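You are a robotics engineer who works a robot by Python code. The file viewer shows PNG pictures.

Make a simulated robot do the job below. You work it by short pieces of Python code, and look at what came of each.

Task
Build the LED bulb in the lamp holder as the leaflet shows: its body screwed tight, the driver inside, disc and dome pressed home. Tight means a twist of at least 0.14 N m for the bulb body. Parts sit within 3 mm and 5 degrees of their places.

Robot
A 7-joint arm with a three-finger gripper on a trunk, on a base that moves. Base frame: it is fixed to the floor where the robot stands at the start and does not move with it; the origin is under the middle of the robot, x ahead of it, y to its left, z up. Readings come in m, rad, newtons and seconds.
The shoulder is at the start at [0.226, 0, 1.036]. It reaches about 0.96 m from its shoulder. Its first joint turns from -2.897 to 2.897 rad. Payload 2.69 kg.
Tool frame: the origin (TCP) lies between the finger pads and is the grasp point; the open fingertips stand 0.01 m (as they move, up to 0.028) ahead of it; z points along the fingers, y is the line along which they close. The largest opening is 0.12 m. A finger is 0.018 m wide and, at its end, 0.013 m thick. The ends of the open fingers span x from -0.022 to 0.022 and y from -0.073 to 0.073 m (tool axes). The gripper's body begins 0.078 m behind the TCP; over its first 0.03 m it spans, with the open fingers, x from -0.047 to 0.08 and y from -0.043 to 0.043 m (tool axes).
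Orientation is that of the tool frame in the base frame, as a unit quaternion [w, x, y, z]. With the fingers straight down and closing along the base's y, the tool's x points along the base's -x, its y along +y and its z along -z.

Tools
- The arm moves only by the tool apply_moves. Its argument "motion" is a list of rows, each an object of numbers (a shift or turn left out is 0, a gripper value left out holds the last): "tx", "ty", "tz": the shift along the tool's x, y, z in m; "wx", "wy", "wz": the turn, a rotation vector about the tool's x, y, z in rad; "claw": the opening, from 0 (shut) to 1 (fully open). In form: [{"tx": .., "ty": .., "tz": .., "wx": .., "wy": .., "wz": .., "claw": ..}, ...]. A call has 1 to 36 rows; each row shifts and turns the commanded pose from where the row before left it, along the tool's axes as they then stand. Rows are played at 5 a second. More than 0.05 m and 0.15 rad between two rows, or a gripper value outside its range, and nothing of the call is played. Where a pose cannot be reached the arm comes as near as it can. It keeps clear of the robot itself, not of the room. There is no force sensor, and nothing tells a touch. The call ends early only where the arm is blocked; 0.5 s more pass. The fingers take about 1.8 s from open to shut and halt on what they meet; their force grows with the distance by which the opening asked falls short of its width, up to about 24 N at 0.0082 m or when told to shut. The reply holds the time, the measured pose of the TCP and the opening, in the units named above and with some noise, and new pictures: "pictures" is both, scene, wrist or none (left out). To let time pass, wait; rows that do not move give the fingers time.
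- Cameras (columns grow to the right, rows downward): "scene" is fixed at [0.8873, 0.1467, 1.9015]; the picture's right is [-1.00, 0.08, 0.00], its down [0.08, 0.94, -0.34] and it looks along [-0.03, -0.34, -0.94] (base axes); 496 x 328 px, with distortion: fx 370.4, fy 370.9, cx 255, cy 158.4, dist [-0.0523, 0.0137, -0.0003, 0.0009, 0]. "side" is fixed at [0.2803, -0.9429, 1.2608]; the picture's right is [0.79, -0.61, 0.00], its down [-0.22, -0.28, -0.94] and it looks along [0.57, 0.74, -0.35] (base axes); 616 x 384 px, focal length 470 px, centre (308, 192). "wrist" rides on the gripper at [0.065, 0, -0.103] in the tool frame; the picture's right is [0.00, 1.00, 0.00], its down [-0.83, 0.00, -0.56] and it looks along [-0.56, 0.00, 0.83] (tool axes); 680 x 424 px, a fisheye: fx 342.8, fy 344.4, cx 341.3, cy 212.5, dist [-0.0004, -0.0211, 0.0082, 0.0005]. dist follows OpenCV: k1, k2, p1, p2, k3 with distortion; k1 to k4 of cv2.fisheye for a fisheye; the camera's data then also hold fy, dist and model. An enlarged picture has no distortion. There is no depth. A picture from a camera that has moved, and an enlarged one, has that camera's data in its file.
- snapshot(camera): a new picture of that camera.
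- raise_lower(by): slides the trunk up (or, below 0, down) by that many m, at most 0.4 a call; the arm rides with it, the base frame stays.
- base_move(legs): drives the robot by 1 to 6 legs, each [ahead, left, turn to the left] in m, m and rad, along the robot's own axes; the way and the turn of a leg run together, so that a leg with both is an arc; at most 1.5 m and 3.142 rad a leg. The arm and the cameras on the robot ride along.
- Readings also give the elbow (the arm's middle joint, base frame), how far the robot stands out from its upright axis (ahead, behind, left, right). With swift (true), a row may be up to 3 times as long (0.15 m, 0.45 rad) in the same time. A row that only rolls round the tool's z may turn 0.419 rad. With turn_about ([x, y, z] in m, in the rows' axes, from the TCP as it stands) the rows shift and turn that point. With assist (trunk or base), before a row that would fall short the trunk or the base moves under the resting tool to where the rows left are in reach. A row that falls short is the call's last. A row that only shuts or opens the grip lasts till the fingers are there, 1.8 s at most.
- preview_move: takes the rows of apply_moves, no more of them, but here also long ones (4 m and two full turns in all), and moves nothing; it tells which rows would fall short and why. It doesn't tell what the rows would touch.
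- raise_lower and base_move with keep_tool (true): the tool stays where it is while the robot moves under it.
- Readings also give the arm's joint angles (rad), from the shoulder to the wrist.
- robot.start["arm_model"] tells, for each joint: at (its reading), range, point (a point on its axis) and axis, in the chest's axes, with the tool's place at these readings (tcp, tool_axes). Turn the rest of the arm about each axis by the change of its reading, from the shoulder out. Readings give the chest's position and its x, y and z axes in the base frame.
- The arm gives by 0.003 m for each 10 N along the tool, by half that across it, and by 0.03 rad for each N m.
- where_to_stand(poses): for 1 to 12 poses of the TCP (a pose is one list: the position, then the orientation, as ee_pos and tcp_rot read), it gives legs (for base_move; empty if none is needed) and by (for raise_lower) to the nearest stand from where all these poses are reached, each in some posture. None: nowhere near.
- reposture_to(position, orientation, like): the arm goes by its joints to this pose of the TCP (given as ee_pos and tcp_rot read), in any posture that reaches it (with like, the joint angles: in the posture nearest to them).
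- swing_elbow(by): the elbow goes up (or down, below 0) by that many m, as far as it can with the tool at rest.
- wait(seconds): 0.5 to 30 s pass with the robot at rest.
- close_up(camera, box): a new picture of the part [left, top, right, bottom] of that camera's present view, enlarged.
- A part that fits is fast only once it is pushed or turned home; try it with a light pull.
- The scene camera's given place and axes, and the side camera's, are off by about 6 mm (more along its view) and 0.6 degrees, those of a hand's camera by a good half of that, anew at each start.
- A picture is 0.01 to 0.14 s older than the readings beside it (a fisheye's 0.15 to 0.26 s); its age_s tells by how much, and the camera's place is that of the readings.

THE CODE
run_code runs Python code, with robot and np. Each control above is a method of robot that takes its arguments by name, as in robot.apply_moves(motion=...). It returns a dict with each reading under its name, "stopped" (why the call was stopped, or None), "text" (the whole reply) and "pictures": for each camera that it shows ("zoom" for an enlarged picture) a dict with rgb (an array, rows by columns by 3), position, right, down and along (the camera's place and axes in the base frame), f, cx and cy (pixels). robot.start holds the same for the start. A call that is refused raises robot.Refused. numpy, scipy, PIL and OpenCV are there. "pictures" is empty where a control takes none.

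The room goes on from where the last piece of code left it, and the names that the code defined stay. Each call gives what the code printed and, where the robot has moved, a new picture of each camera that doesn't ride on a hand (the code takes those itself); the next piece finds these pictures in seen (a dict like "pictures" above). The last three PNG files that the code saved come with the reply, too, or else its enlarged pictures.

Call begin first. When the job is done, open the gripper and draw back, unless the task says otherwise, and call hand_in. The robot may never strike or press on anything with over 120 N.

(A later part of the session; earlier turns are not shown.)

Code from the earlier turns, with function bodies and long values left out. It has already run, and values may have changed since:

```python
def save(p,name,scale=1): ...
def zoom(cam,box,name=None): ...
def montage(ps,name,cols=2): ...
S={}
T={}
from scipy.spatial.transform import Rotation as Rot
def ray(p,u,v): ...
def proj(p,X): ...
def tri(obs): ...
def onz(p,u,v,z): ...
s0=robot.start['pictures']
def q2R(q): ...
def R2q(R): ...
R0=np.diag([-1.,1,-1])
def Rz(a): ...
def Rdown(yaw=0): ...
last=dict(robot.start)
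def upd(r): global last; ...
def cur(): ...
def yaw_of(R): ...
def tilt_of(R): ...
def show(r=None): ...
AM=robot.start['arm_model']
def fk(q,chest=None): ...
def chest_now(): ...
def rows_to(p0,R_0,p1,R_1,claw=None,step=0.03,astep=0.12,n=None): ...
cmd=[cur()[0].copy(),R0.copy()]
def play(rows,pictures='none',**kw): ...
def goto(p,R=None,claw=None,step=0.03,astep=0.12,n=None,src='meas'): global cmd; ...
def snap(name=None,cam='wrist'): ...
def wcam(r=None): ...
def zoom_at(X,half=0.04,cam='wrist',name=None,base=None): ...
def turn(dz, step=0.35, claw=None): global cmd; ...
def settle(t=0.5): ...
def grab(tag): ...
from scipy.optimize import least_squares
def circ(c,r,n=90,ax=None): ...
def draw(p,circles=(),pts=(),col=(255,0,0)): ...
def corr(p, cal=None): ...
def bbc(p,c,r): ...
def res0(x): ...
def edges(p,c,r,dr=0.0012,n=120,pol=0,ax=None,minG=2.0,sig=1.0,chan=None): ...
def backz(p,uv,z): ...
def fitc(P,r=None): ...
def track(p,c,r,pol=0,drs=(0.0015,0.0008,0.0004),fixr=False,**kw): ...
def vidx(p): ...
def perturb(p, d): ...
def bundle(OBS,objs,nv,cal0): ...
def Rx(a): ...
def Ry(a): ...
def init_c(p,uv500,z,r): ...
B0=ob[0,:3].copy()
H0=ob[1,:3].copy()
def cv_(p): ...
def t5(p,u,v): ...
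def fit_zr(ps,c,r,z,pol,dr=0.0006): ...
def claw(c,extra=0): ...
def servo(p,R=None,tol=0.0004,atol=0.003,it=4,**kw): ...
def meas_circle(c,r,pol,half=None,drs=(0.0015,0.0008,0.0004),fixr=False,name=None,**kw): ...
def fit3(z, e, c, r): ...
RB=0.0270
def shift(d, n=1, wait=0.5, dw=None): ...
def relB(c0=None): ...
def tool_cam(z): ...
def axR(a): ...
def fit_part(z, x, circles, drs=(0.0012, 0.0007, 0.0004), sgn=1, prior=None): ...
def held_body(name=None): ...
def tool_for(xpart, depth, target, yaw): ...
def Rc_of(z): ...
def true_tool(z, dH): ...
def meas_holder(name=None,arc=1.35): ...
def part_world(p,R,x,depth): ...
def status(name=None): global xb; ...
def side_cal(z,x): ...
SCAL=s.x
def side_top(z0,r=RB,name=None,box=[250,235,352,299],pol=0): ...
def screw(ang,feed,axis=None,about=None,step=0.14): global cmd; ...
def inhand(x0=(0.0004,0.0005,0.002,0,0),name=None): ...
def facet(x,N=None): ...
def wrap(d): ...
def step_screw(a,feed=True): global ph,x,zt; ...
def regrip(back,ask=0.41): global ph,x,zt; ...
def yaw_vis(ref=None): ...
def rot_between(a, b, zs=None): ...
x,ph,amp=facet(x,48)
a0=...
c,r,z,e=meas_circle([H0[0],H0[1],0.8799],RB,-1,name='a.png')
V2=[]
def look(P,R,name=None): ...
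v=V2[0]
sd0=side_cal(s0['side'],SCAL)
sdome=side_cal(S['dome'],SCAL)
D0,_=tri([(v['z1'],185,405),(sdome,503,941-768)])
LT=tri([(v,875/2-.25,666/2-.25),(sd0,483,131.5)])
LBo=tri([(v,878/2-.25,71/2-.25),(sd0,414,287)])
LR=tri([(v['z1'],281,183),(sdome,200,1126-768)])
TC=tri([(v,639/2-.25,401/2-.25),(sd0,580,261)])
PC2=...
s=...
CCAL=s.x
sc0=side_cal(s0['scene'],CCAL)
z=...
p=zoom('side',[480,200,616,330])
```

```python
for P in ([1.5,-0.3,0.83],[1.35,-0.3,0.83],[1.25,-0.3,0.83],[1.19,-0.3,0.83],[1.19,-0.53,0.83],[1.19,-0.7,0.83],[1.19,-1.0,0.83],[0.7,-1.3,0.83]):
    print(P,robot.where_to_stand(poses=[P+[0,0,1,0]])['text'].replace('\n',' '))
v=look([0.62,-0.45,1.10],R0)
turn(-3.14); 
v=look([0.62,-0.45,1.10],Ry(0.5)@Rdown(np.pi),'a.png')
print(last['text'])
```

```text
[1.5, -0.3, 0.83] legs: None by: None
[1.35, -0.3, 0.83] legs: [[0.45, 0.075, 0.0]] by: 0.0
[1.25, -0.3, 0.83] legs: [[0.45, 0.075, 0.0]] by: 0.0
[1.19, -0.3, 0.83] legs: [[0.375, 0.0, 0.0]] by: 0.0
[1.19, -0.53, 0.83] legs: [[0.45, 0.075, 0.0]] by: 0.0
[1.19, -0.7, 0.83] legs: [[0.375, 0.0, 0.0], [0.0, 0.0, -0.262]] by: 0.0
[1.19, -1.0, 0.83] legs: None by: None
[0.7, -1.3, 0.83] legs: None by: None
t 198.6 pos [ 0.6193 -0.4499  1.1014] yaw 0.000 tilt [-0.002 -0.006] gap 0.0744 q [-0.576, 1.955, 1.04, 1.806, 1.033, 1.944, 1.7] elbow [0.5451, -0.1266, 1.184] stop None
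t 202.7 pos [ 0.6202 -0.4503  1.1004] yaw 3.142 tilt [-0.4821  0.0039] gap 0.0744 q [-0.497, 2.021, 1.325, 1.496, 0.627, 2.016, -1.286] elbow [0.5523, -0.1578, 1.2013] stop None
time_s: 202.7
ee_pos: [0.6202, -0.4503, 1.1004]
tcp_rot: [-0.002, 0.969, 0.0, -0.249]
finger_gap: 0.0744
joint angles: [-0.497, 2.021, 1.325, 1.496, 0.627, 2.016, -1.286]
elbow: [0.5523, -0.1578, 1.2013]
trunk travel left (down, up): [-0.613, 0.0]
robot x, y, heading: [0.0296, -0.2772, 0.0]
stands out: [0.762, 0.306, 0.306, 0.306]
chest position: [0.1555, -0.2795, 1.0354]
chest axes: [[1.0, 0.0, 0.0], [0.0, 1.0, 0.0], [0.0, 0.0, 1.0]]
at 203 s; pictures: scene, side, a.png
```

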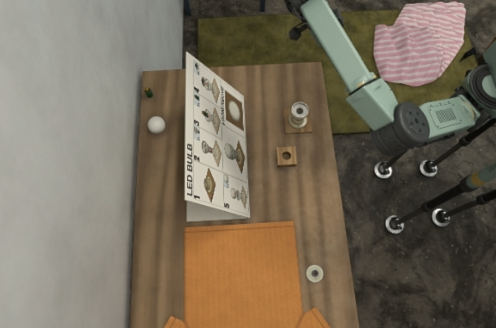

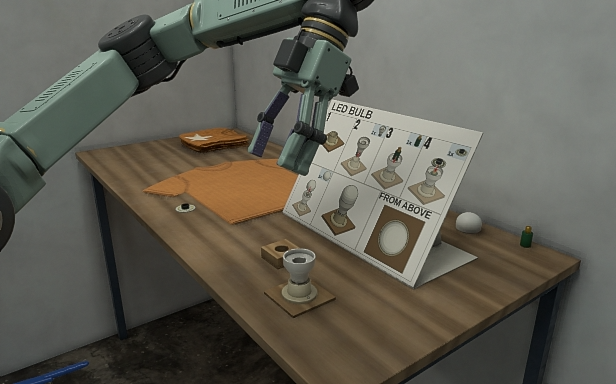

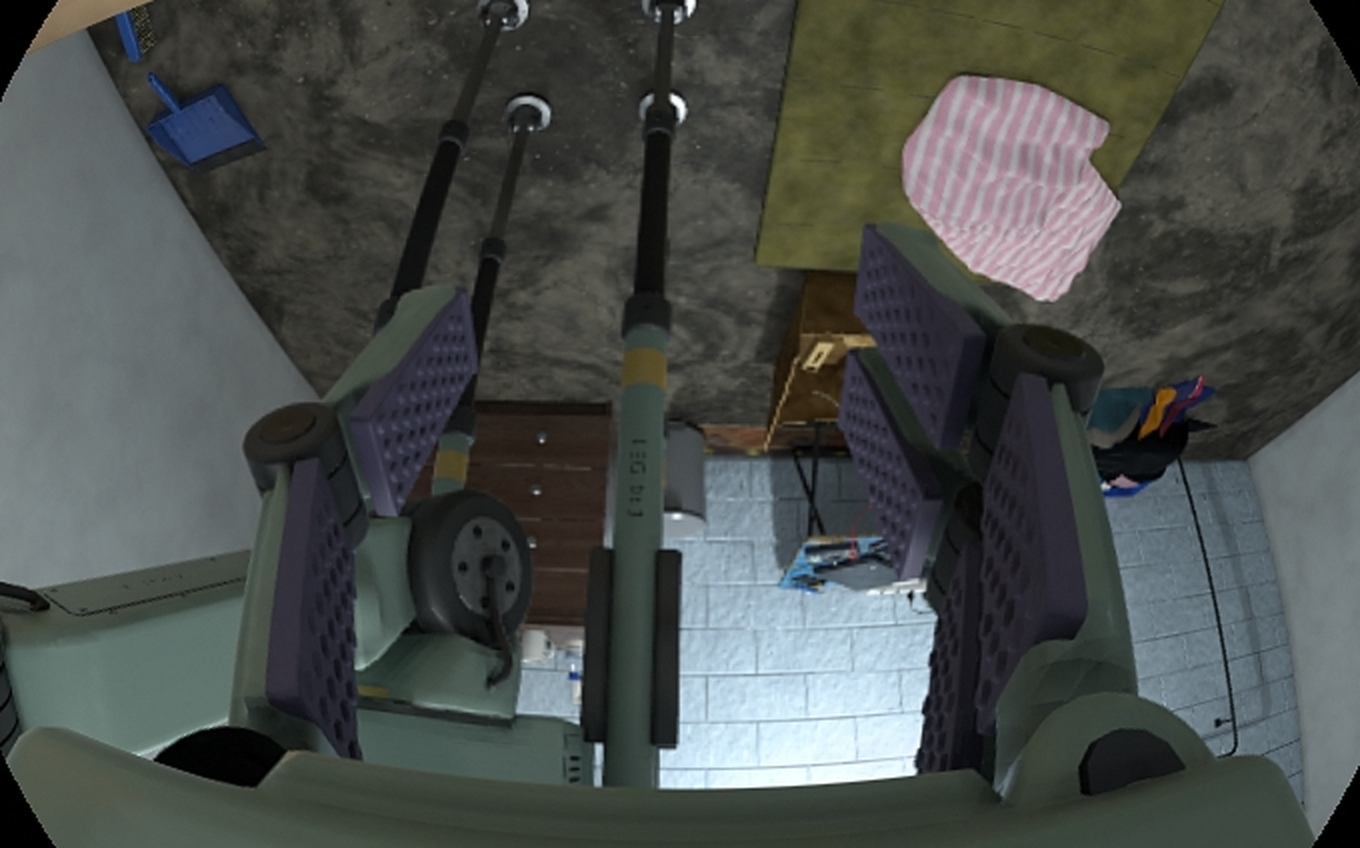

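```python
from scipy.optimize import minimize
def box_pts(x0,x1,y0,y1,z0,z1,n=3):
    g=np.array(np.meshgrid(np.linspace(x0,x1,n),np.linspace(y0,y1,n),np.linspace(z0,z1,n))).reshape(3,-1).T; return g
def hand_pts(g):
    tip=0.027
    P=[box_pts(-0.022,0.022,g/2,g/2+0.014,-0.015,tip),box_pts(-0.009,0.009,-g/2-0.014,-g/2,-0.015,tip),
       box_pts(-0.025,0.025,g/2,g/2+0.022,-0.034,-0.014,2),box_pts(-0.012,0.012,-g/2-0.022,-g/2,-0.034,-0.014,2),
       box_pts(-0.047,0.047,-0.043,0.043,-0.15,-0.072),box_pts(0.05,0.10,-0.022,0.022,-0.135,-0.08)]
    return np.vstack(P)
LA=np.array([0.874,-0.4965,0.80]); LB_=np.array([1.0345,-0.4955,1.066]); LY=np.array([0.003,0.421,0]) 
e1=(LB_-LA)/np.linalg.norm(LB_-LA); e2=LY/np.linalg.norm(LY); L1=np.linalg.norm(LB_-LA); L2=np.linalg.norm(LY)
def d_leaf(P):
    Q=P-LA; a=np.clip(Q@e1,0,L1); b=np.clip(Q@e2,0,L2); d=np.linalg.norm(Q-a[:,None]*e1-b[:,None]*e2,axis=1)-0.003
    lo=np.array([0.9,-0.37,0.8]); hi=np.array([1.045,-0.2,0.95])   # strut behind it
    return np.minimum(d,np.linalg.norm(np.maximum(np.maximum(lo-P,P-hi),0),axis=1))
def d_wall(P): return 1.229+0.026*(P[:,1]+0.63)-P[:,0]
def d_table(P):
    lo=np.array([0.583,-0.632,0.0]); hi=np.array([1.3,1,0.7965]); d=np.maximum(lo-P,P-hi)
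    return np.linalg.norm(np.maximum(d,0),axis=1)+np.minimum(d.max(1),0)
def d_bulb(P):
    return np.hypot(np.maximum(np.linalg.norm(P[:,:2]-H0[:2],axis=1)-0.03,0),np.maximum(P[:,2]-0.92,0))
def arm_spheres(q,chest):
    t,Rt,pts=fk(q,chest); sh,el,wr=pts[1],pts[3],pts[5]
    ss=np.linspace(0,1,10)[:,None]
    C=np.vstack([sh+(el-sh)*ss,el+(wr-el)*np.linspace(0,1,20)[:,None],[el],[wr],wr+Rt[:,2]*np.linspace(0.03,0.09,3)[:,None]])
    r=np.r_[np.full(10,0.065),np.linspace(0.055,0.048,20),0.075,0.06,np.full(3,0.048)]
    return t,Rt,C,r
def clear(q,chest,g=0.05,detail=False):
    t,Rt,C,r=arm_spheres(q,chest); Hp=t+hand_pts(g)@Rt.T
    d=dict(arm_leaf=(d_leaf(C)-r).min(),arm_wall=(d_wall(C)-r).min(),arm_table=(d_table(C)-r).min(),arm_bulb=(d_bulb(C)-r).min(),hand_leaf=d_leaf(Hp).min(),hand_wall=d_wall(Hp).min(),hand_table=d_table(Hp).min())
    return {k:round(float(v),4) for k,v in d.items()} if detail else d
def chest_of(b): return np.array([b[0]+0.1262*np.cos(b[2]),b[1]+0.1262*np.sin(b[2]),1.0365]),Rz(b[2])
RNG=np.array(AM['range'])
def plan(target,gz,g,tilt_max,base,q0,free_base=False):
    def un(x): return x[:7],(x[8:11] if free_base else base)
    def ceq(x):
        q,b=un(x); t,Rt,_=fk(q,chest_of(b)); return np.r_[(t+Rt[:,2]*gz-target)*10,Rt[2,1]]
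    def cin(x):
        q,b=un(x); d=clear(q,chest_of(b),g); t,Rt,_=fk(q,chest_of(b)); m=x[7]
        return np.array([d['arm_leaf']-m,d['arm_wall']-m*0.7,d['arm_table']-m,d['arm_bulb']-m,d['hand_leaf']-m,d['hand_wall']-m*0.4,(-Rt[2,2]-np.cos(tilt_max))*0.1])*10
    x0=np.r_[q0,0,base] if free_base else np.r_[q0,0]
    bnds=[(a+0.12,b-0.12) for a,b in RNG]+[(-1,1)]+([(0.2,0.385),(-0.31,-0.2),(-0.5,0.2)] if free_base else [])
    s=minimize(lambda x:-x[7]*10,x0,constraints=[dict(type='eq',fun=ceq),dict(type='ineq',fun=cin)],bounds=bnds,method='SLSQP',options=dict(maxiter=150))
    q,b=un(s.x); t,Rt,pts=fk(q,chest_of(b))
    print('ok',s.success,'m %.3f'%s.x[7],'base',np.array(b),'q',q.round(2),'\n   z',Rt[:,2],'x',Rt[:,0],'elbow',pts[3],'wrist',pts[5],'\n  ',clear(q,chest_of(b),g,True))
    return q,b,t,Rt
DR=np.array([1.1976,-0.5278,0.822]); DM=np.array([1.171,-0.405,0.811])
for q0 in ([1.1,1.9,-1.7,1.4,-1.3,1.6,-0.5],[1.1,1.9,-1.7,1.4,-1.3,1.6,2.0],[-0.5,2.0,1.9,1.4,1.0,1.6,2.0]):
    print('driver');plan(DR,0.02,0.045,0.3,np.array([0.38,-0.3,-0.2]),q0,True)
    print('dome');plan(DM,0.023,0.072,0.42,np.array([0.38,-0.3,-0.2]),q0,True)
```

```text
driver
ok True m -0.080 base [ 0.3397 -0.2114  0.0498] q [ 1.14  1.73 -1.74  1.13 -1.36  1.19  0.05] 
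   z [ 0.2954 -0.0077 -0.9553] x [ 0.955  -0.0248  0.2955] elbow [ 0.762  -0.4993  1.089 ] wrist [ 1.122  -0.5258  1.0659] 
   {'arm_leaf': -0.0277, 'arm_wall': 0.0351, 'arm_table': 0.1355, 'arm_bulb': 0.0807, 'hand_leaf': 0.1054, 'hand_wall': -0.0319, 'hand_table': 0.0123}
dome
ok True m -0.000 base [ 0.385 -0.31  -0.373] q [ 0.3   2.04 -2.06  1.47 -0.97  1.18  1.72] 
   z [-0.0147  0.0347 -0.9993] x [ 0.39   -0.92   -0.0377] elbow [ 0.8714 -0.5727  1.1859] wrist [ 1.1747 -0.4139  1.0692] 
   {'arm_leaf': -0.0001, 'arm_wall': -0.0001, 'arm_table': 0.1348, 'arm_bulb': 0.0742, 'hand_leaf': 0.0705, 'hand_wall': -0.0, 'hand_table': 0.0097}
driver
ok True m -0.026 base [ 0.385  -0.31   -0.1748] q [ 0.84  1.61 -1.55  1.2  -1.25  1.51  1.88] 
   z [ 0.037   0.2932 -0.9553] x [-0.1195 -0.9478 -0.2955] elbow [ 0.8282 -0.6357  1.0522] wrist [ 1.1881 -0.6026  1.066 ] 
   {'arm_leaf': 0.0672, 'arm_wall': -0.0184, 'arm_table': 0.1355, 'arm_bulb': 0.057, 'hand_leaf': 0.1383, 'hand_wall': -0.0105, 'hand_table': 0.0123}
dome
ok True m 0.019 base [ 0.385 -0.31  -0.5  ] q [ 0.39  1.37 -1.33  1.51 -1.5   1.49  2.39] 
   z [ 0.0888  0.398  -0.9131] x [-0.1989 -0.8912 -0.4078] elbow [ 0.8339 -0.672   0.9745] wrist [ 1.148  -0.5078  1.047 ] 
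   {'arm_leaf': 0.0193, 'arm_wall': 0.0242, 'arm_table': 0.1074, 'arm_bulb': 0.0638, 'hand_leaf': 0.0726, 'hand_wall': 0.0077, 'hand_table': 0.0019}
driver
ok True m 0.008 base [ 0.385  -0.2763 -0.0002] q [-0.15  2.04  2.11  1.38  1.12  1.11  2.12] 
   z [ 0.1683 -0.0044 -0.9857] x [-0.9854  0.0256 -0.1683] elbow [ 0.9406 -0.2569  1.1847] wrist [ 1.1547 -0.5266  1.0738] 
   {'arm_leaf': 0.008, 'arm_wall': 0.0139, 'arm_table': 0.1405, 'arm_bulb': 0.0973, 'hand_leaf': 0.0865, 'hand_wall': 0.0032, 'hand_table': 0.0149}
dome
ok True m 0.008 base [ 0.385  -0.2     0.0369] q [-0.18  2.04  2.12  1.39  0.97  1.19  1.9 ] 
   z [ 0.0079  0.0026 -1.    ] x [-0.9509 -0.3093 -0.0083] elbow [ 0.9387 -0.1514  1.1844] wrist [ 1.169  -0.4056  1.0694] 
   {'arm_leaf': 0.0083, 'arm_wall': 0.0058, 'arm_table': 0.1349, 'arm_bulb': 0.154, 'hand_leaf': 0.0509, 'hand_wall': 0.0059, 'hand_table': 0.0103}
at 203 s; pictures: none, as the robot has not moved
```

```python
def Rgrasp(phi,th,flip=1):
    # wrist leans toward azimuth phi by th; camera (+x) on the lean side if flip=1
    u=np.array([np.cos(phi),np.sin(phi),0]); zt=-(np.sin(th)*u+np.cos(th)*np.array([0,0,1.]))
    xt=flip*(np.cos(th)*u-np.sin(th)*np.array([0,0,1.])); return np.stack([xt,np.cross(zt,xt),zt],1)
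def ik(t,R,chest,q0,elz=None):
    def f(q):
        tt,Rt,pts=fk(q,chest); o=np.r_[(tt-t)*10,Rot.from_matrix(Rt.T@R).as_rotvec()]
        return np.r_[o,(pts[3,2]-elz)*1.0] if elz is not None else np.r_[o,(q-q0)*0.003]
    s=least_squares(f,np.clip(q0,RNG[:,0]+0.06,RNG[:,1]-0.06),bounds=(RNG[:,0]+0.05,RNG[:,1]-0.05),max_nfev=60)
    return s.x,np.linalg.norm(s.fun[:6])
import time
t0=time.time()
base=np.array([0.385,-0.31,-0.5]); ch=chest_of(base)
for nm,tg,gz,g in (('driver',DR,0.02,0.04),('dome',DM,0.023,0.070)):
  for th in (0.3,0.45,0.6):
    for phi in (-np.pi+0.0,-np.pi+0.4,-np.pi+0.8,-np.pi+1.2,-np.pi/2):
        R=Rgrasp(phi,th); t=tg-R[:,2]*gz; best=None; q=np.array([0.4,1.6,-1.5,1.4,-1.3,1.5,0.0])
        for elz in (0.95,1.05,1.18):
            q,e=ik(t,R,ch,q,elz)
            if e<0.003:
                d=clear(q,ch,g,True)
                if best is None or d['arm_leaf']>best[0]['arm_leaf']: best=(d,elz,q.copy())
        if best: print(nm,th,round(phi,2),best[1],{k:best[0][k] for k in('arm_leaf','arm_wall','hand_leaf','hand_wall','hand_table')},best[2].round(2))
print(time.time()-t0)
```

```text
driver 0.3 -3.14 0.95 {'arm_leaf': 0.0192, 'arm_wall': 0.035, 'hand_leaf': 0.0811, 'hand_wall': 0.0115, 'hand_table': 0.0123} [ 0.44  1.29 -1.21  1.61 -2.01  1.67 -2.61]
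driver 0.3 -2.34 1.05 {'arm_leaf': 0.0663, 'arm_wall': 0.0192, 'hand_leaf': 0.1241, 'hand_wall': -0.0096, 'hand_table': 0.0123} [ 0.51  1.6  -1.53  1.45 -1.44  1.33  2.77]
driver 0.3 -1.94 1.05 {'arm_leaf': 0.0812, 'arm_wall': -0.0004, 'hand_leaf': 0.1374, 'hand_wall': -0.0124, 'hand_table': 0.0123} [ 0.45  1.6  -1.54  1.31 -1.32  1.41  2.29]
driver 0.3 -1.57 1.05 {'arm_leaf': 0.0829, 'arm_wall': -0.0278, 'hand_leaf': 0.1399, 'hand_wall': -0.0114, 'hand_table': 0.0123} [ 0.37  1.61 -1.54  1.15 -1.26  1.53  1.86]
driver 0.45 -3.14 0.95 {'arm_leaf': -0.0002, 'arm_wall': 0.058, 'hand_leaf': 0.0788, 'hand_wall': 0.0117, 'hand_table': 0.0096} [ 0.55  1.3  -1.3   1.75 -2.06  1.51 -2.54]
driver 0.45 -2.34 0.95 {'arm_leaf': 0.0787, 'arm_wall': 0.0349, 'hand_leaf': 0.1256, 'hand_wall': 0.0009, 'hand_table': 0.0096} [ 0.55  1.3  -1.23  1.53 -1.7   1.47  2.74]
driver 0.45 -1.94 1.05 {'arm_leaf': 0.1059, 'arm_wall': 0.0104, 'hand_leaf': 0.1368, 'hand_wall': -0.0072, 'hand_table': 0.0096} [ 0.51  1.61 -1.58  1.32 -1.17  1.3   2.2 ]
driver 0.45 -1.57 1.05 {'arm_leaf': 0.1057, 'arm_wall': -0.0288, 'hand_leaf': 0.1502, 'hand_wall': -0.012, 'hand_table': 0.0096} [ 0.39  1.61 -1.59  1.09 -1.08  1.49  1.75]
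driver 0.6 -3.14 0.95 {'arm_leaf': -0.0166, 'arm_wall': 0.0795, 'hand_leaf': 0.0808, 'hand_wall': 0.0125, 'hand_table': 0.0073} [ 0.64  1.31 -1.38  1.88 -2.14  1.35 -2.46]
driver 0.6 -2.74 1.05 {'arm_leaf': 0.0354, 'arm_wall': 0.0711, 'hand_leaf': 0.0943, 'hand_wall': 0.0096, 'hand_table': 0.0073} [ 0.72  1.61 -1.61  1.78 -1.65  0.93 -2.95]
driver 0.6 -2.34 0.95 {'arm_leaf': 0.0901, 'arm_wall': 0.0494, 'hand_leaf': 0.1236, 'hand_wall': 0.0013, 'hand_table': 0.0073} [ 0.65  1.3  -1.31  1.58 -1.59  1.28  2.7 ]
driver 0.6 -1.94 1.05 {'arm_leaf': 0.1304, 'arm_wall': 0.0177, 'hand_leaf': 0.1424, 'hand_wall': -0.0023, 'hand_table': 0.0073} [ 0.57  1.61 -1.64  1.32 -0.99  1.19  2.07]
driver 0.6 -1.57 1.05 {'arm_leaf': 0.1245, 'arm_wall': -0.0296, 'hand_leaf': 0.1654, 'hand_wall': -0.0124, 'hand_table': 0.0073} [ 0.39  1.62 -1.67  1.01 -0.88  1.46  1.63]
dome 0.3 -3.14 1.18 {'arm_leaf': -0.0338, 'arm_wall': 0.0656, 'hand_leaf': 0.013, 'hand_wall': 0.0426, 'hand_table': 0.0042} [ 0.29  2.01 -1.91  1.77 -1.43  0.99 -2.2 ]
dome 0.3 -2.74 1.18 {'arm_leaf': -0.0326, 'arm_wall': 0.0612, 'hand_leaf': 0.0408, 'hand_wall': 0.0307, 'hand_table': 0.0042} [ 0.33  2.01 -1.92  1.74 -1.29  0.91 -2.73]
dome 0.3 -1.94 0.95 {'arm_leaf': -0.0033, 'arm_wall': 0.0297, 'hand_leaf': 0.0758, 'hand_wall': 0.01, 'hand_table': 0.0042} [ 0.32  1.29 -1.22  1.55 -1.71  1.65  2.61]
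dome 0.3 -1.57 0.95 {'arm_leaf': 0.0057, 'arm_wall': 0.0019, 'hand_leaf': 0.0724, 'hand_wall': 0.0061, 'hand_table': 0.0042} [ 0.25  1.29 -1.17  1.42 -1.67  1.74  2.19]
dome 0.45 -3.14 1.18 {'arm_leaf': -0.0477, 'arm_wall': 0.0891, 'hand_leaf': 0.0084, 'hand_wall': 0.0432, 'hand_table': 0.0013} [ 0.35  2.01 -1.89  1.9  -1.67  0.91 -2.01]
dome 0.45 -2.74 1.18 {'arm_leaf': -0.0454, 'arm_wall': 0.0826, 'hand_leaf': 0.0383, 'hand_wall': 0.0346, 'hand_table': 0.0013} [ 0.42  2.01 -1.91  1.87 -1.46  0.74 -2.61]
dome 0.45 -2.34 1.18 {'arm_leaf': -0.0296, 'arm_wall': 0.0655, 'hand_leaf': 0.0598, 'hand_wall': 0.0211, 'hand_table': 0.0013} [ 0.43  2.02 -1.96  1.76 -1.06  0.7   2.93]
dome 0.45 -1.94 0.95 {'arm_leaf': 0.0157, 'arm_wall': 0.0407, 'hand_leaf': 0.0739, 'hand_wall': 0.012, 'hand_table': 0.0013} [ 0.42  1.3  -1.27  1.59 -1.6   1.49  2.56]
dome 0.45 -1.57 0.95 {'arm_leaf': 0.0297, 'arm_wall': 0.001, 'hand_leaf': 0.0747, 'hand_wall': 0.0059, 'hand_table': 0.0013} [ 0.31  1.29 -1.21  1.4  -1.52  1.64  2.13]
dome 0.6 -3.14 0.95 {'arm_leaf': -0.0499, 'arm_wall': 0.1109, 'hand_leaf': 0.0, 'hand_wall': 0.0443, 'hand_table': -0.0012} [ 0.47  1.32 -1.44  2.02 -2.25  1.47 -2.16]
dome 0.6 -2.74 1.18 {'arm_leaf': -0.0442, 'arm_wall': 0.1024, 'hand_leaf': 0.0388, 'hand_wall': 0.0348, 'hand_table': -0.0012} [ 0.49  2.01 -1.93  1.98 -1.7   0.58 -2.41]
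dome 0.6 -2.34 1.18 {'arm_leaf': -0.0153, 'arm_wall': 0.0803, 'hand_leaf': 0.0586, 'hand_wall': 0.0212, 'hand_table': -0.0012} [ 0.5   2.02 -1.99  1.83 -1.01  0.5   2.85]
dome 0.6 -1.94 0.95 {'arm_leaf': 0.0368, 'arm_wall': 0.048, 'hand_leaf': 0.0731, 'hand_wall': 0.0139, 'hand_table': -0.0012} [ 0.51  1.31 -1.34  1.62 -1.47  1.32  2.49]
dome 0.6 -1.57 0.95 {'arm_leaf': 0.0537, 'arm_wall': 0.0001, 'hand_leaf': 0.0775, 'hand_wall': 0.0058, 'hand_table': -0.0012} [ 0.37  1.3  -1.26  1.37 -1.37  1.55  2.05]
3.328704833984375
at 203 s; pictures: none, as the robot has not moved
```

```python
goto([0.60,-0.30,1.10],Rdown(np.pi)); settle(); show()
r=upd(robot.base_move(legs=[[-0.12,0,0]])); show(); print(last['robot x, y, heading'])
ch=chest_now(); Pt=np.array([0.56,-0.30,1.05]); 
q,e=ik(Pt,R0,ch,np.array([0.8,1.8,-1.2,1.9,-1.1,1.8,-2.3]),1.1); print(q,e,fk(q,ch)[2][3])
try:
    r=upd(robot.reposture_to(position=list(map(float,Pt)),orientation=R2q(R0),like=list(map(float,q)))); print(r['text']); cmd=[Pt.copy(),R0.copy()]
except robot.Refused as ex: print('refused',ex)
```

```text
t 204.8 pos [ 0.6016 -0.2997  1.0993] yaw 3.138 tilt [0.    0.004] gap 0.0744 q [-1.073, 1.984, 0.972, 1.97, 0.927, 1.899, -1.131] elbow [0.4386, -0.0093, 1.198] stop None
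t 206.3 pos [ 0.4819 -0.3007  1.0987] yaw 3.138 tilt [0.    0.004] gap 0.0744 q [-1.073, 1.984, 0.972, 1.969, 0.925, 1.899, -1.131] elbow [0.3158, -0.0097, 1.1985] stop None
[-0.0883, -0.2756, 0.0]
[ 1.0035  1.7994 -1.0717  1.8473 -1.1869  1.9571 -2.1613] 0.011101946227877777 [ 0.3494 -0.5555  1.1337]
refused it found no way there; nothing moved
at 206 s; pictures: scene, side
```

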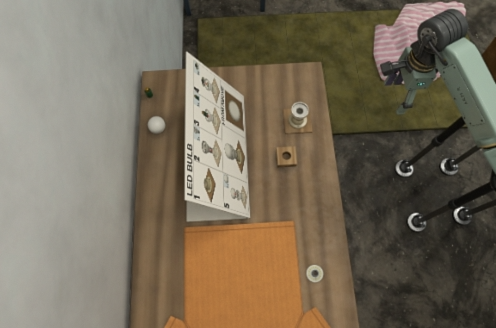

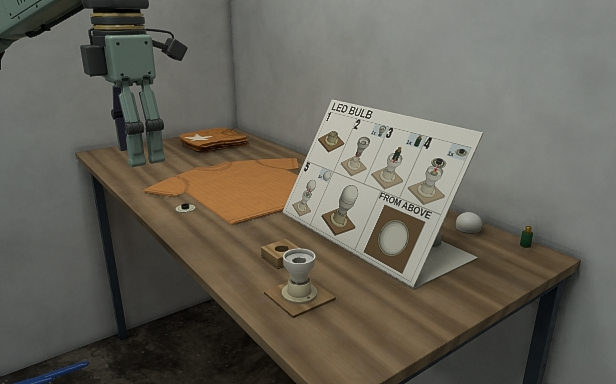

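```python
ch=chest_now(); qa=np.array(last['joint angles'])
qb,e=ik(np.array([0.56,-0.30,1.02]),R0,ch,np.array([1.0,1.8,-1.15,1.85,1.95,-1.85,0.98]),1.1); print(qb,e)
WP=[qa,np.array([-0.8,1.6,0.9,1.6,1.15,1.1,-0.7]),np.array([-0.3,1.25,0.4,1.4,1.35,0.35,-0.25]),np.array([0.3,1.25,-0.4,1.4,1.55,-0.35,0.25]),np.array([0.8,1.6,-0.9,1.6,1.75,-1.1,0.7]),qb]
for a,b in zip(WP[:-1],WP[1:]):
    for s_ in (0.5,1):
        q=a+(b-a)*s_; t,Rt,pts=fk(q,ch); print(t,Rt[:,2].round(2),pts[3],min(clear(q,ch,0.074,True).items(),key=lambda kv:kv[1]))
```

```text
[ 0.9987  1.7291 -1.0935  1.8973  1.8954 -1.9571  1.0016] 0.0027820174419396775
[ 0.5896 -0.3908  1.1437] [ 0.18 -0.56 -0.81] [ 0.3653 -0.0172  1.1351] ('hand_table', 0.2962)
[ 0.7064 -0.4267  1.2057] [ 0.36 -0.86 -0.37] [ 0.4071 -0.0412  1.0682] ('arm_table', 0.2487)
[ 0.7483 -0.4483  1.3414] [ 0.4  -0.88  0.25] [ 0.4553 -0.1095  1.0112] ('arm_table', 0.1748)
[ 0.8182 -0.3911  1.3856] [ 0.5  -0.55  0.67] [ 0.4772 -0.1887  0.9531] ('arm_table', 0.1139)
[ 0.8017 -0.2793  1.4641] [0.47 0.   0.88] [ 0.4898 -0.2796  0.9557] ('arm_table', 0.1095)
[ 0.8345 -0.1722  1.3757] [0.57 0.53 0.63] [ 0.4772 -0.3705  0.953 ] ('arm_table', 0.1139)
[ 0.7808 -0.1254  1.3291] [0.54 0.82 0.2 ] [ 0.4553 -0.4497  1.0112] ('arm_bulb', 0.1671)
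[ 0.7476 -0.1601  1.1958] [ 0.53  0.74 -0.41] [ 0.407  -0.5181  1.0681] ('hand_leaf', 0.2338)
[ 0.6604 -0.2063  1.0843] [ 0.3   0.46 -0.83] [ 0.382  -0.5404  1.0885] ('hand_leaf', 0.2338)
[ 0.56   -0.3     1.0199] [ 0.  0. -1.] [ 0.3543 -0.5594  1.1084] ('hand_table', 0.1965)
at 206 s; pictures: none, as the robot has not moved
```

```python
def hop(q):
    global cmd
    t,Rt,pts=fk(q,chest_now()); U,_,Vt=np.linalg.svd(Rt); Rt=U@Vt
    try:
        r=upd(robot.reposture_to(position=list(map(float,t)),orientation=R2q(Rt),like=list(map(float,q)))); cmd=[t.copy(),Rt.copy()]; show()
        return np.abs(np.array(last['joint angles'])-q).max()
    except robot.Refused as ex: print('refused',ex); return 9
for q in WP[1:]:
    e=hop(q); print(e)
    if e>0.8: break
```

```text
t 208.3 pos [ 0.7055 -0.4281  1.2069] yaw 2.967 tilt [ 0.3592 -0.856 ] gap 0.0744 q [-0.956, 1.868, 1.178, 1.599, 0.719, 0.848, -0.476] elbow [0.3605, -0.0207, 1.1549] stop None
0.43099999999999994
refused it found no way there; nothing moved
9
at 208 s; pictures: scene, side
```

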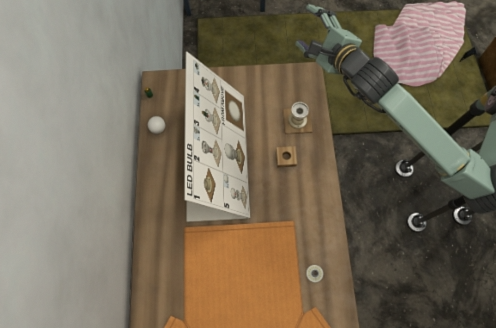

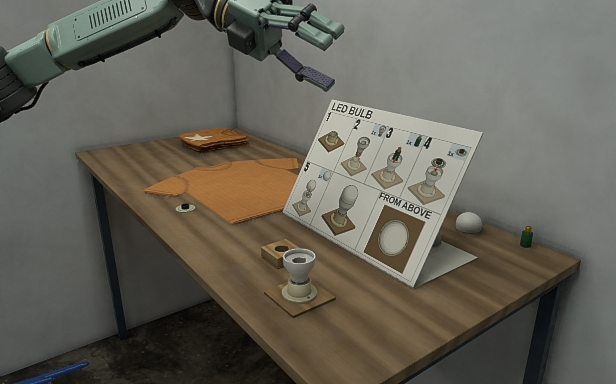

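```python
r=upd(robot.swing_elbow(by=-0.25)); print(r['text'])
```

```text
time_s: 210.3
ee_pos: [0.7058, -0.4253, 1.2055]
tcp_rot: [0.496, 0.825, -0.072, 0.261]
finger_gap: 0.0744
joint angles: [-0.62, 1.503, 0.646, 1.539, 1.377, 1.335, -0.775]
elbow: [0.4425, -0.088, 1.0128]
out of reach, approached as far as the arm can: row 1
trunk travel left (down, up): [-0.613, 0.0]
robot x, y, heading: [-0.0923, -0.2808, 0.002]
stands out: [0.832, 0.306, 0.306, 0.306]
chest position: [0.0358, -0.28, 1.0068]
chest axes: [[1.0, 0.0, 0.0], [0.0, 1.0, -0.0001], [0.0, 0.0001, 1.0]]
at 210 s; pictures: scene, side
```

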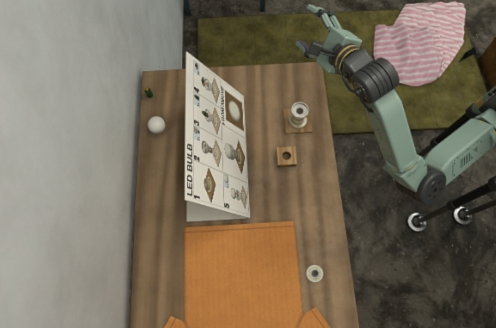

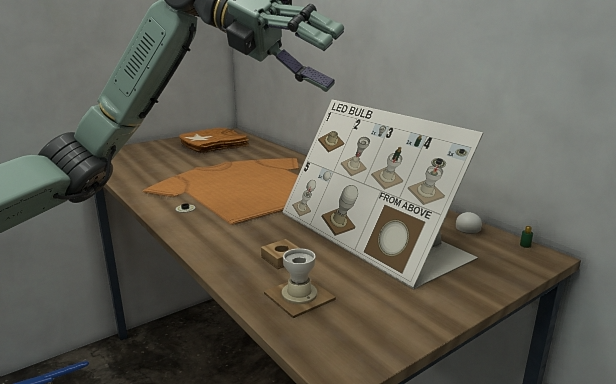

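```python
r=upd(robot.swing_elbow(by=-0.15)); print(r['text'])
```

```text
time_s: 211.2
ee_pos: [0.7056, -0.4274, 1.2066]
tcp_rot: [0.496, 0.825, -0.072, 0.261]
finger_gap: 0.0744
joint angles: [-0.62, 1.503, 0.648, 1.541, 1.377, 1.333, -0.777]
elbow: [0.4425, -0.088, 1.0128]
out of reach, approached as far as the arm can: row 1
trunk travel left (down, up): [-0.584, 0.029]
robot x, y, heading: [-0.0923, -0.2808, 0.002]
stands out: [0.832, 0.306, 0.306, 0.306]
chest position: [0.0358, -0.2801, 1.0068]
chest axes: [[1.0, 0.0, 0.0], [0.0, 1.0, 0.0], [0.0, 0.0, 1.0]]
at 211 s; pictures: scene, side
```

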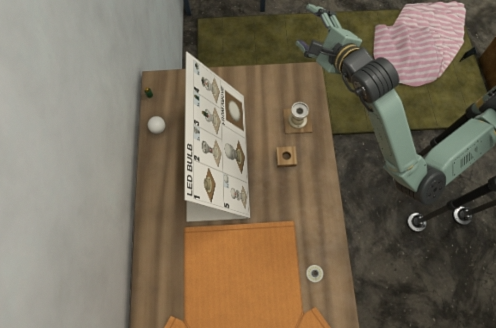

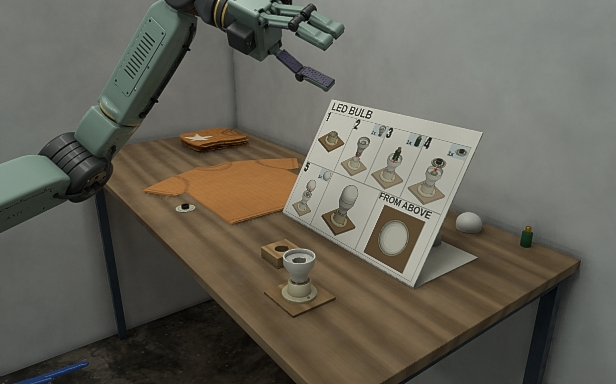

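```python
ch=chest_now()
WP2=[np.array([-0.4,1.7,0.35,1.25,1.4,1.2,-0.5]),np.array([0.1,1.7,-0.25,1.25,1.5,1.1,-0.5]),np.array([0.5,1.7,-0.7,1.3,1.6,0.6,0.0])]
for q in WP2:
    t,Rt,pts=fk(q,ch); print(t,Rt[:,2].round(2),pts[3],pts[5],min(clear(q,ch,0.074,True).items(),key=lambda kv:kv[1]))
for q in WP2:
    e=hop(q); print(e)
    if e>0.8: break
print(last['text'])
```

```text
[ 0.6892 -0.4372  1.4248] [ 0.35 -0.94  0.05] [ 0.4654 -0.1539  1.086 ] [ 0.607  -0.217   1.4129] ('arm_table', 0.2375)
[ 0.5817 -0.4111  1.5794] [-0.08 -0.75  0.66] [ 0.4875 -0.3067  1.087 ] [ 0.5997 -0.2357  1.4235] ('arm_bulb', 0.1846)
[ 0.677  -0.2811  1.5858] [0.13 0.02 0.99] [ 0.4569 -0.4297  1.0799] [ 0.6454 -0.2849  1.3526] ('arm_bulb', 0.1957)
t 213.1 pos [ 0.6905 -0.4374  1.4244] yaw 2.663 tilt [ 0.351  -0.9354] gap 0.0744 q [-0.433, 1.721, 0.398, 1.241, 1.346, 1.169, -0.492] elbow [0.4602, -0.1443, 1.0949] stop None
0.053999999999999826
t 214.8 pos [ 0.5819 -0.4087  1.5797] yaw 2.190 tilt [-0.0751 -0.7484] gap 0.0744 q [0.054, 1.686, -0.192, 1.255, 1.433, 1.058, -0.494] elbow [0.4918, -0.2907, 1.0847] stop None
0.06699999999999995
refused it found no way there; nothing moved
9
time_s: 214.8
ee_pos: [0.5819, -0.4087, 1.5797]
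tcp_rot: [0.847, 0.367, -0.189, 0.334]
finger_gap: 0.0744
joint angles: [0.054, 1.686, -0.192, 1.255, 1.433, 1.058, -0.494]
elbow: [0.4918, -0.2907, 1.0847]
trunk travel left (down, up): [-0.584, 0.029]
robot x, y, heading: [-0.0923, -0.2807, 0.002]
stands out: [0.751, 0.306, 0.306, 0.306]
chest position: [0.0357, -0.2787, 1.0091]
chest axes: [[1.0, 0.0, 0.0001], [0.0, 1.0, 0.0], [-0.0001, 0.0, 1.0]]
at 215 s; pictures: scene, side
```

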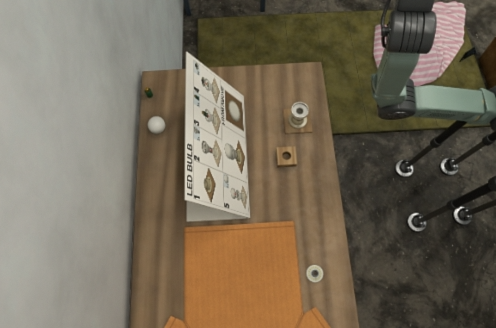

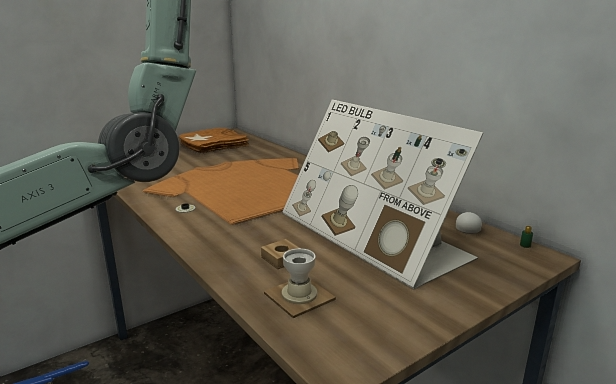

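```python
ch=chest_now()
for q in [np.array([0.45,1.72,-0.5,1.25,1.75,-1.1,0.3]),np.array([0.4,1.72,-0.55,1.25,1.5,1.1,-0.5]),np.array([0.1,1.7,-0.25,1.25,1.6,-1.0,-0.3]),np.array([0.25,1.72,-0.4,1.25,1.45,1.1,-0.5])]:
    t,Rt,pts=fk(q,ch); print(t,Rt[:,2].round(2),pts[3],pts[5],min(clear(q,ch,0.074,True).items(),key=lambda kv:kv[1]))
    e=hop(q); print(e)
    if e<9: break
```

```text
[ 0.7211 -0.1053  1.4017] [0.43 0.9  0.  ] [ 0.4594 -0.4164  1.0932] [ 0.6205 -0.3181  1.4019] ('arm_bulb', 0.2003)
t 218.2 pos [ 0.721  -0.1048  1.4017] yaw 0.607 tilt [0.4296 0.903 ] gap 0.0744 q [0.518, 1.765, -0.6, 1.25, 1.869, -1.018, 0.286] elbow [0.4493, -0.4355, 1.1012] stop None
0.119
at 218 s; pictures: scene, side
```

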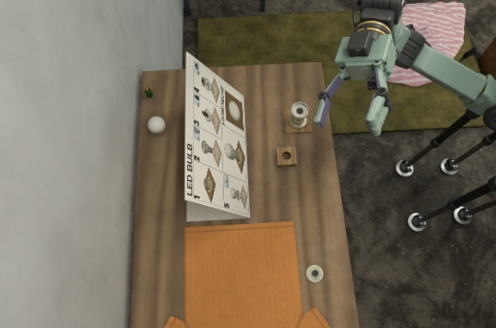

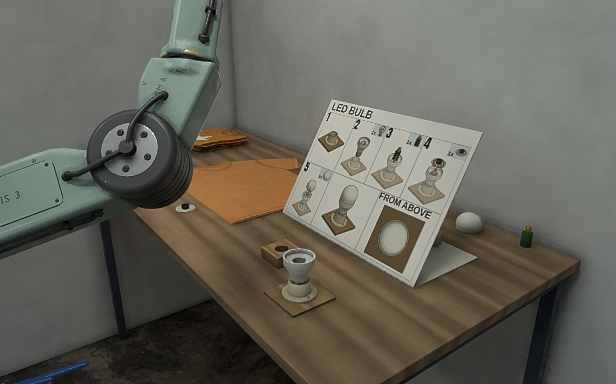

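```python
ch=chest_now()
q1=np.array([0.75,1.82,-0.95,1.45,1.95,-1.4,0.6]); print(fk(q1,ch)[0]); e=hop(q1)
q2,err=ik(np.array([0.60,-0.33,1.03]),R0,chest_now(),np.array([0.95,1.85,-1.2,1.7,1.9,-1.8,0.9]),1.12); print(q2,err)
if e<9: e=hop(q2)
up=last['trunk travel left (down, up)'][1]
if up>0.003: r=upd(robot.raise_lower(by=up)); cmd[0]=cmd[0]+[0,0,up]
print(last['text'])
# where the legs are at table height
for n,(u,vv) in dict(FR=(496,178),FL=(470,264)).items(): pass
for z_ in (0.05,0.4,0.7,0.8): print(z_,proj(sc0,[[0.128,-0.134,z_],[0.14,0.157,z_]]))
```

```text
[ 0.7038 -0.1499  1.173 ]
t 219.5 pos [ 0.7041 -0.1497  1.1708] yaw 0.291 tilt [0.3544 0.6412] gap 0.0744 q [0.721, 1.772, -0.895, 1.457, 1.881, -1.445, 0.621] elbow [0.4196, -0.4919, 1.1011] stop None
[ 0.9892  1.8475 -1.1363  1.6785  1.9174 -1.9533  0.8184] 5.913381276436029e-11
t 220.8 pos [ 0.6007 -0.3293  1.0298] yaw -0.002 tilt [0.004 0.004] gap 0.0744 q [0.984, 1.834, -1.122, 1.679, 1.906, -1.963, 0.826] elbow [0.3566, -0.5466, 1.1142] stop None
time_s: 221.9
ee_pos: [0.5994, -0.3299, 1.0583]
tcp_rot: [0.0, 0.0, 1.0, 0.001]
finger_gap: 0.0744
joint angles: [0.983, 1.834, -1.122, 1.677, 1.906, -1.969, 0.822]
elbow: [0.3527, -0.5493, 1.1453]
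trunk travel left (down, up): [-0.613, 0.0]
robot x, y, heading: [-0.0923, -0.2808, 0.002]
stands out: [0.741, 0.306, 0.306, 0.337]
chest position: [0.0372, -0.2789, 1.0343]
chest axes: [[1.0, 0.0, 0.0], [0.0, 1.0, 0.0], [0.0, 0.0, 1.0]]
0.05 [[398.4321 222.4145]
 [408.371  281.941 ]]
0.4 [[428.6126 207.0242]
 [442.7275 278.8407]]
0.7 [[466.5041 187.5694]
 [487.0239 274.727 ]]
0.8 [[483.0061 179.0563]
 [506.7453 272.8633]]
at 222 s; pictures: scene, side
```

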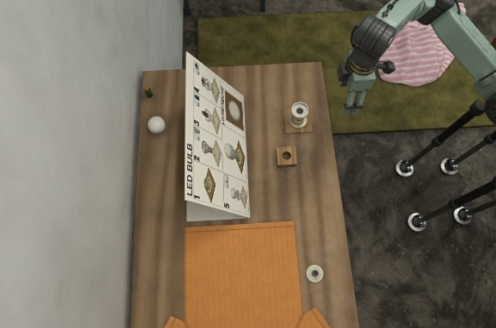

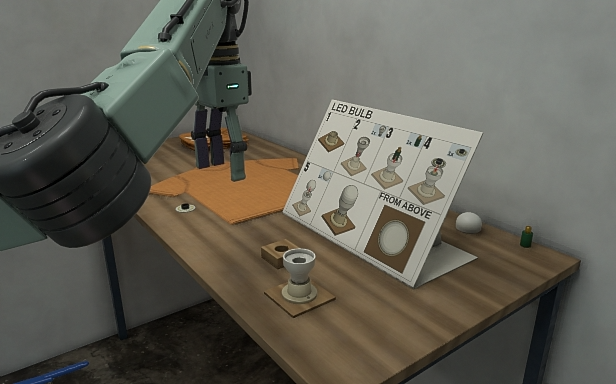

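```python
def drive_to(x_,y_,h_):
    global cmd
    bx,by,bh=last['robot x, y, heading']; legs=[]
    if abs(h_-bh)>0.01: legs.append([0,0,float(h_-bh)])
    else: h_=bh
    d=Rz(h_).T@np.array([x_-bx,y_-by,0]); legs.append([float(d[0]),float(d[1]),0])
    r=upd(robot.base_move(legs=legs)); settle(); cmd=[cur()[0].copy(),cur()[1].copy()]
    print(r['stopped'],last['robot x, y, heading'],last['stands out']); show()
drive_to(0.28,-0.31,-0.45)
w=snap('a.png')
```

```text
None [0.2856, -0.3059, -0.444] [0.741, 0.306, 0.306, 0.336]
t 226.3 pos [ 0.8867 -0.6492  1.0583] yaw -0.446 tilt [0.0004 0.002 ] gap 0.0744 q [0.983, 1.834, -1.122, 1.676, 1.906, -1.969, 0.824] elbow [0.5712, -0.7381, 1.1447] stop None
at 226 s; pictures: scene, side, a.png
```

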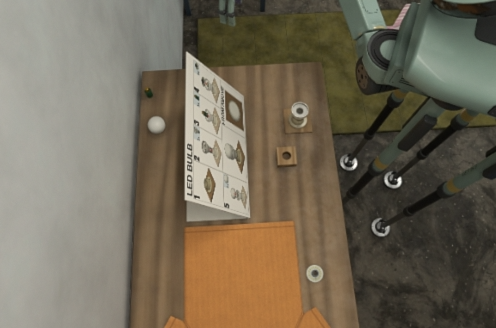

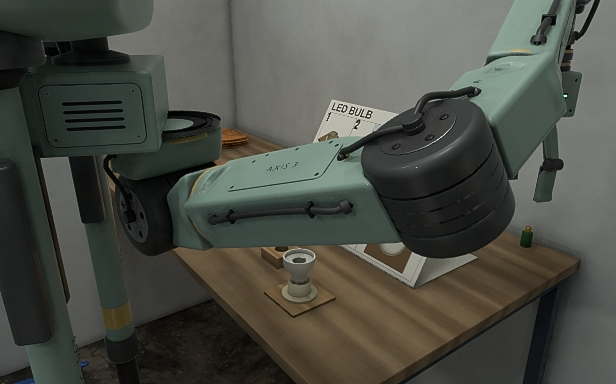

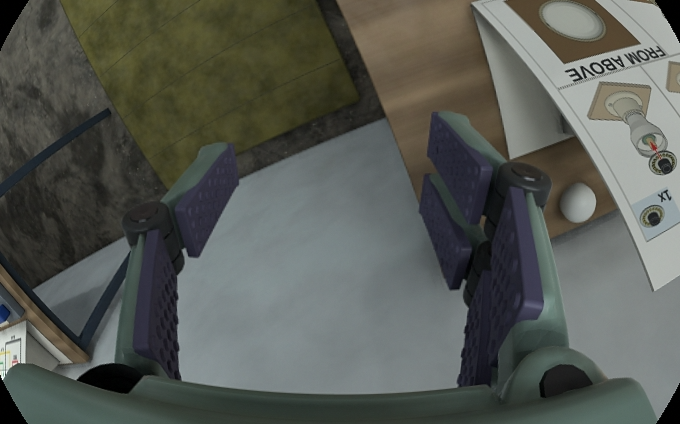

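```python
for u in ((348,163),(392,180),(380,228)): print('foot',onz(sc0,*u,0.04))
wc=corr(w)
for u in ((384,119),(300,148),(245,176),(100,257),(35,289)): print('wall foot',onz(wc,*u,0))
for u in ((360,99),(250,150),(320,2)): print('mat',onz(wc,*u,0.01))
drive_to(0.365,-0.315,last['robot x, y, heading'][2])
```

```text
foot [ 0.3296 -0.4774  0.04  ]
foot [ 0.1099 -0.3626  0.04  ]
foot [ 0.2248 -0.1158  0.04  ]
wall foot [ 1.2368 -0.6351  0.    ]
wall foot [ 1.2103 -0.9541  0.    ]
wall foot [ 1.2167 -1.2024  0.    ]
wall foot [ 1.23   -2.2524  0.    ]
wall foot [ 1.1767 -3.2677  0.    ]
mat [ 1.1331 -0.6825  0.01  ]
mat [ 1.1306 -1.1218  0.01  ]
mat [ 0.7779 -0.6612  0.01  ]
None [0.3625, -0.3144, -0.443] [0.741, 0.306, 0.306, 0.336]
t 228.2 pos [ 0.9669 -0.6567  1.0583] yaw -0.441 tilt [0.0024 0.0015] gap 0.0744 q [0.983, 1.834, -1.122, 1.676, 1.906, -1.969, 0.824] elbow [0.6504, -0.7508, 1.1408] stop None
at 228 s; pictures: scene, side
```

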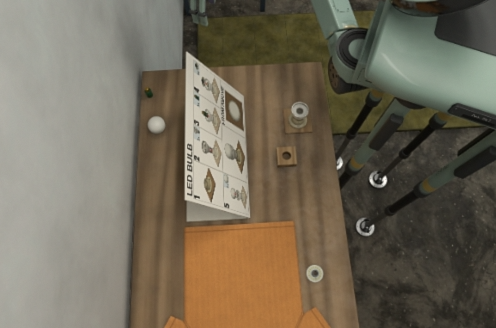

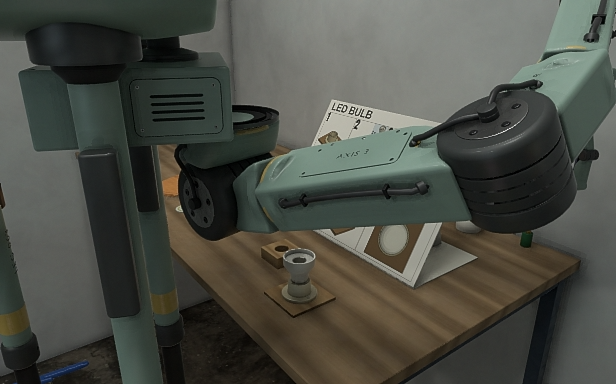

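```python
def cl_now(): return clear(np.array(last['joint angles']),chest_now(),last['finger_gap'],True)
def safe_goto(P,R,chunk=0.05,lim=0.012,hand_lim=0.0,verbose=True,step=0.02,dry=False):
    p0,R_0=cmd[0].copy(),cmd[1].copy(); P=np.array(P,float); rv=Rot.from_matrix(R_0.T@R).as_rotvec()
    n=max(1,int(np.ceil(np.linalg.norm(P-p0)/chunk)),int(np.ceil(np.linalg.norm(rv)/0.25)))
    q=np.array(last['joint angles'])
    for i in range(1,n+1):
        Pi=p0+(P-p0)*i/n; Ri=R_0@Rot.from_rotvec(rv*i/n).as_matrix()
        if not dry: q=np.array(last['joint angles'])
        q,e=ik(Pi,Ri,chest_now(),q); d=clear(q,chest_now(),last['finger_gap'],True)
        if dry: print(Pi,round(e,4),q.round(2),d); continue
        if e>0.02 or min(v for k,v in d.items() if k.startswith('arm'))<lim or min(v for k,v in d.items() if k.startswith('hand'))<hand_lim:
            print('HALT before',Pi,e,q.round(2),d); return False
        r=goto(Pi,Ri,src='cmd',step=step,astep=0.1)
        if r['stopped'] or 'out of reach' in r['text']: print(r['text']); return False
    if not dry:
        settle()
        if verbose: show(); print('   ',cl_now())
    return True
cmd[1]=Rot.from_matrix(cmd[1]).as_matrix()
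Rg=Rgrasp(-2.4,0.35); 
ok=safe_goto(DR-Rg[:,2]*0.15,Rg)
VD=[]
def grabD(name=None):
    b=snap(); v=dict(full=corr(b),tcp=cur())
    for k,X,h in (('D',[DR[0],DR[1],0.82],0.035),('M',[DM[0],DM[1],0.818],0.045)):
        u,vv=proj(corr(b),X)[0]
        if 40<u<640 and 20<vv<380: v[k]=corr(zoom_at(X,h,base=corr(b)))
    VD.append(v); return v
v=grabD(); save(v['full'],'a.png',2); montage([v[k] for k in 'DM' if k in v],'b.png')
```

```text
t 234.8 pos [ 1.1581 -0.5635  0.9638] yaw 0.742 tilt [0.2556 0.2283] gap 0.0744 q [0.634, 1.637, -1.255, 1.445, 1.717, -1.56, -0.34] elbow [0.7648, -0.7134, 1.0717] stop None
    {'arm_leaf': 0.0862, 'arm_wall': 0.0616, 'arm_table': 0.1738, 'arm_bulb': 0.0876, 'hand_leaf': 0.0872, 'hand_wall': 0.025, 'hand_table': 0.1334}
at 235 s; pictures: scene, side, a.png, b.png
```

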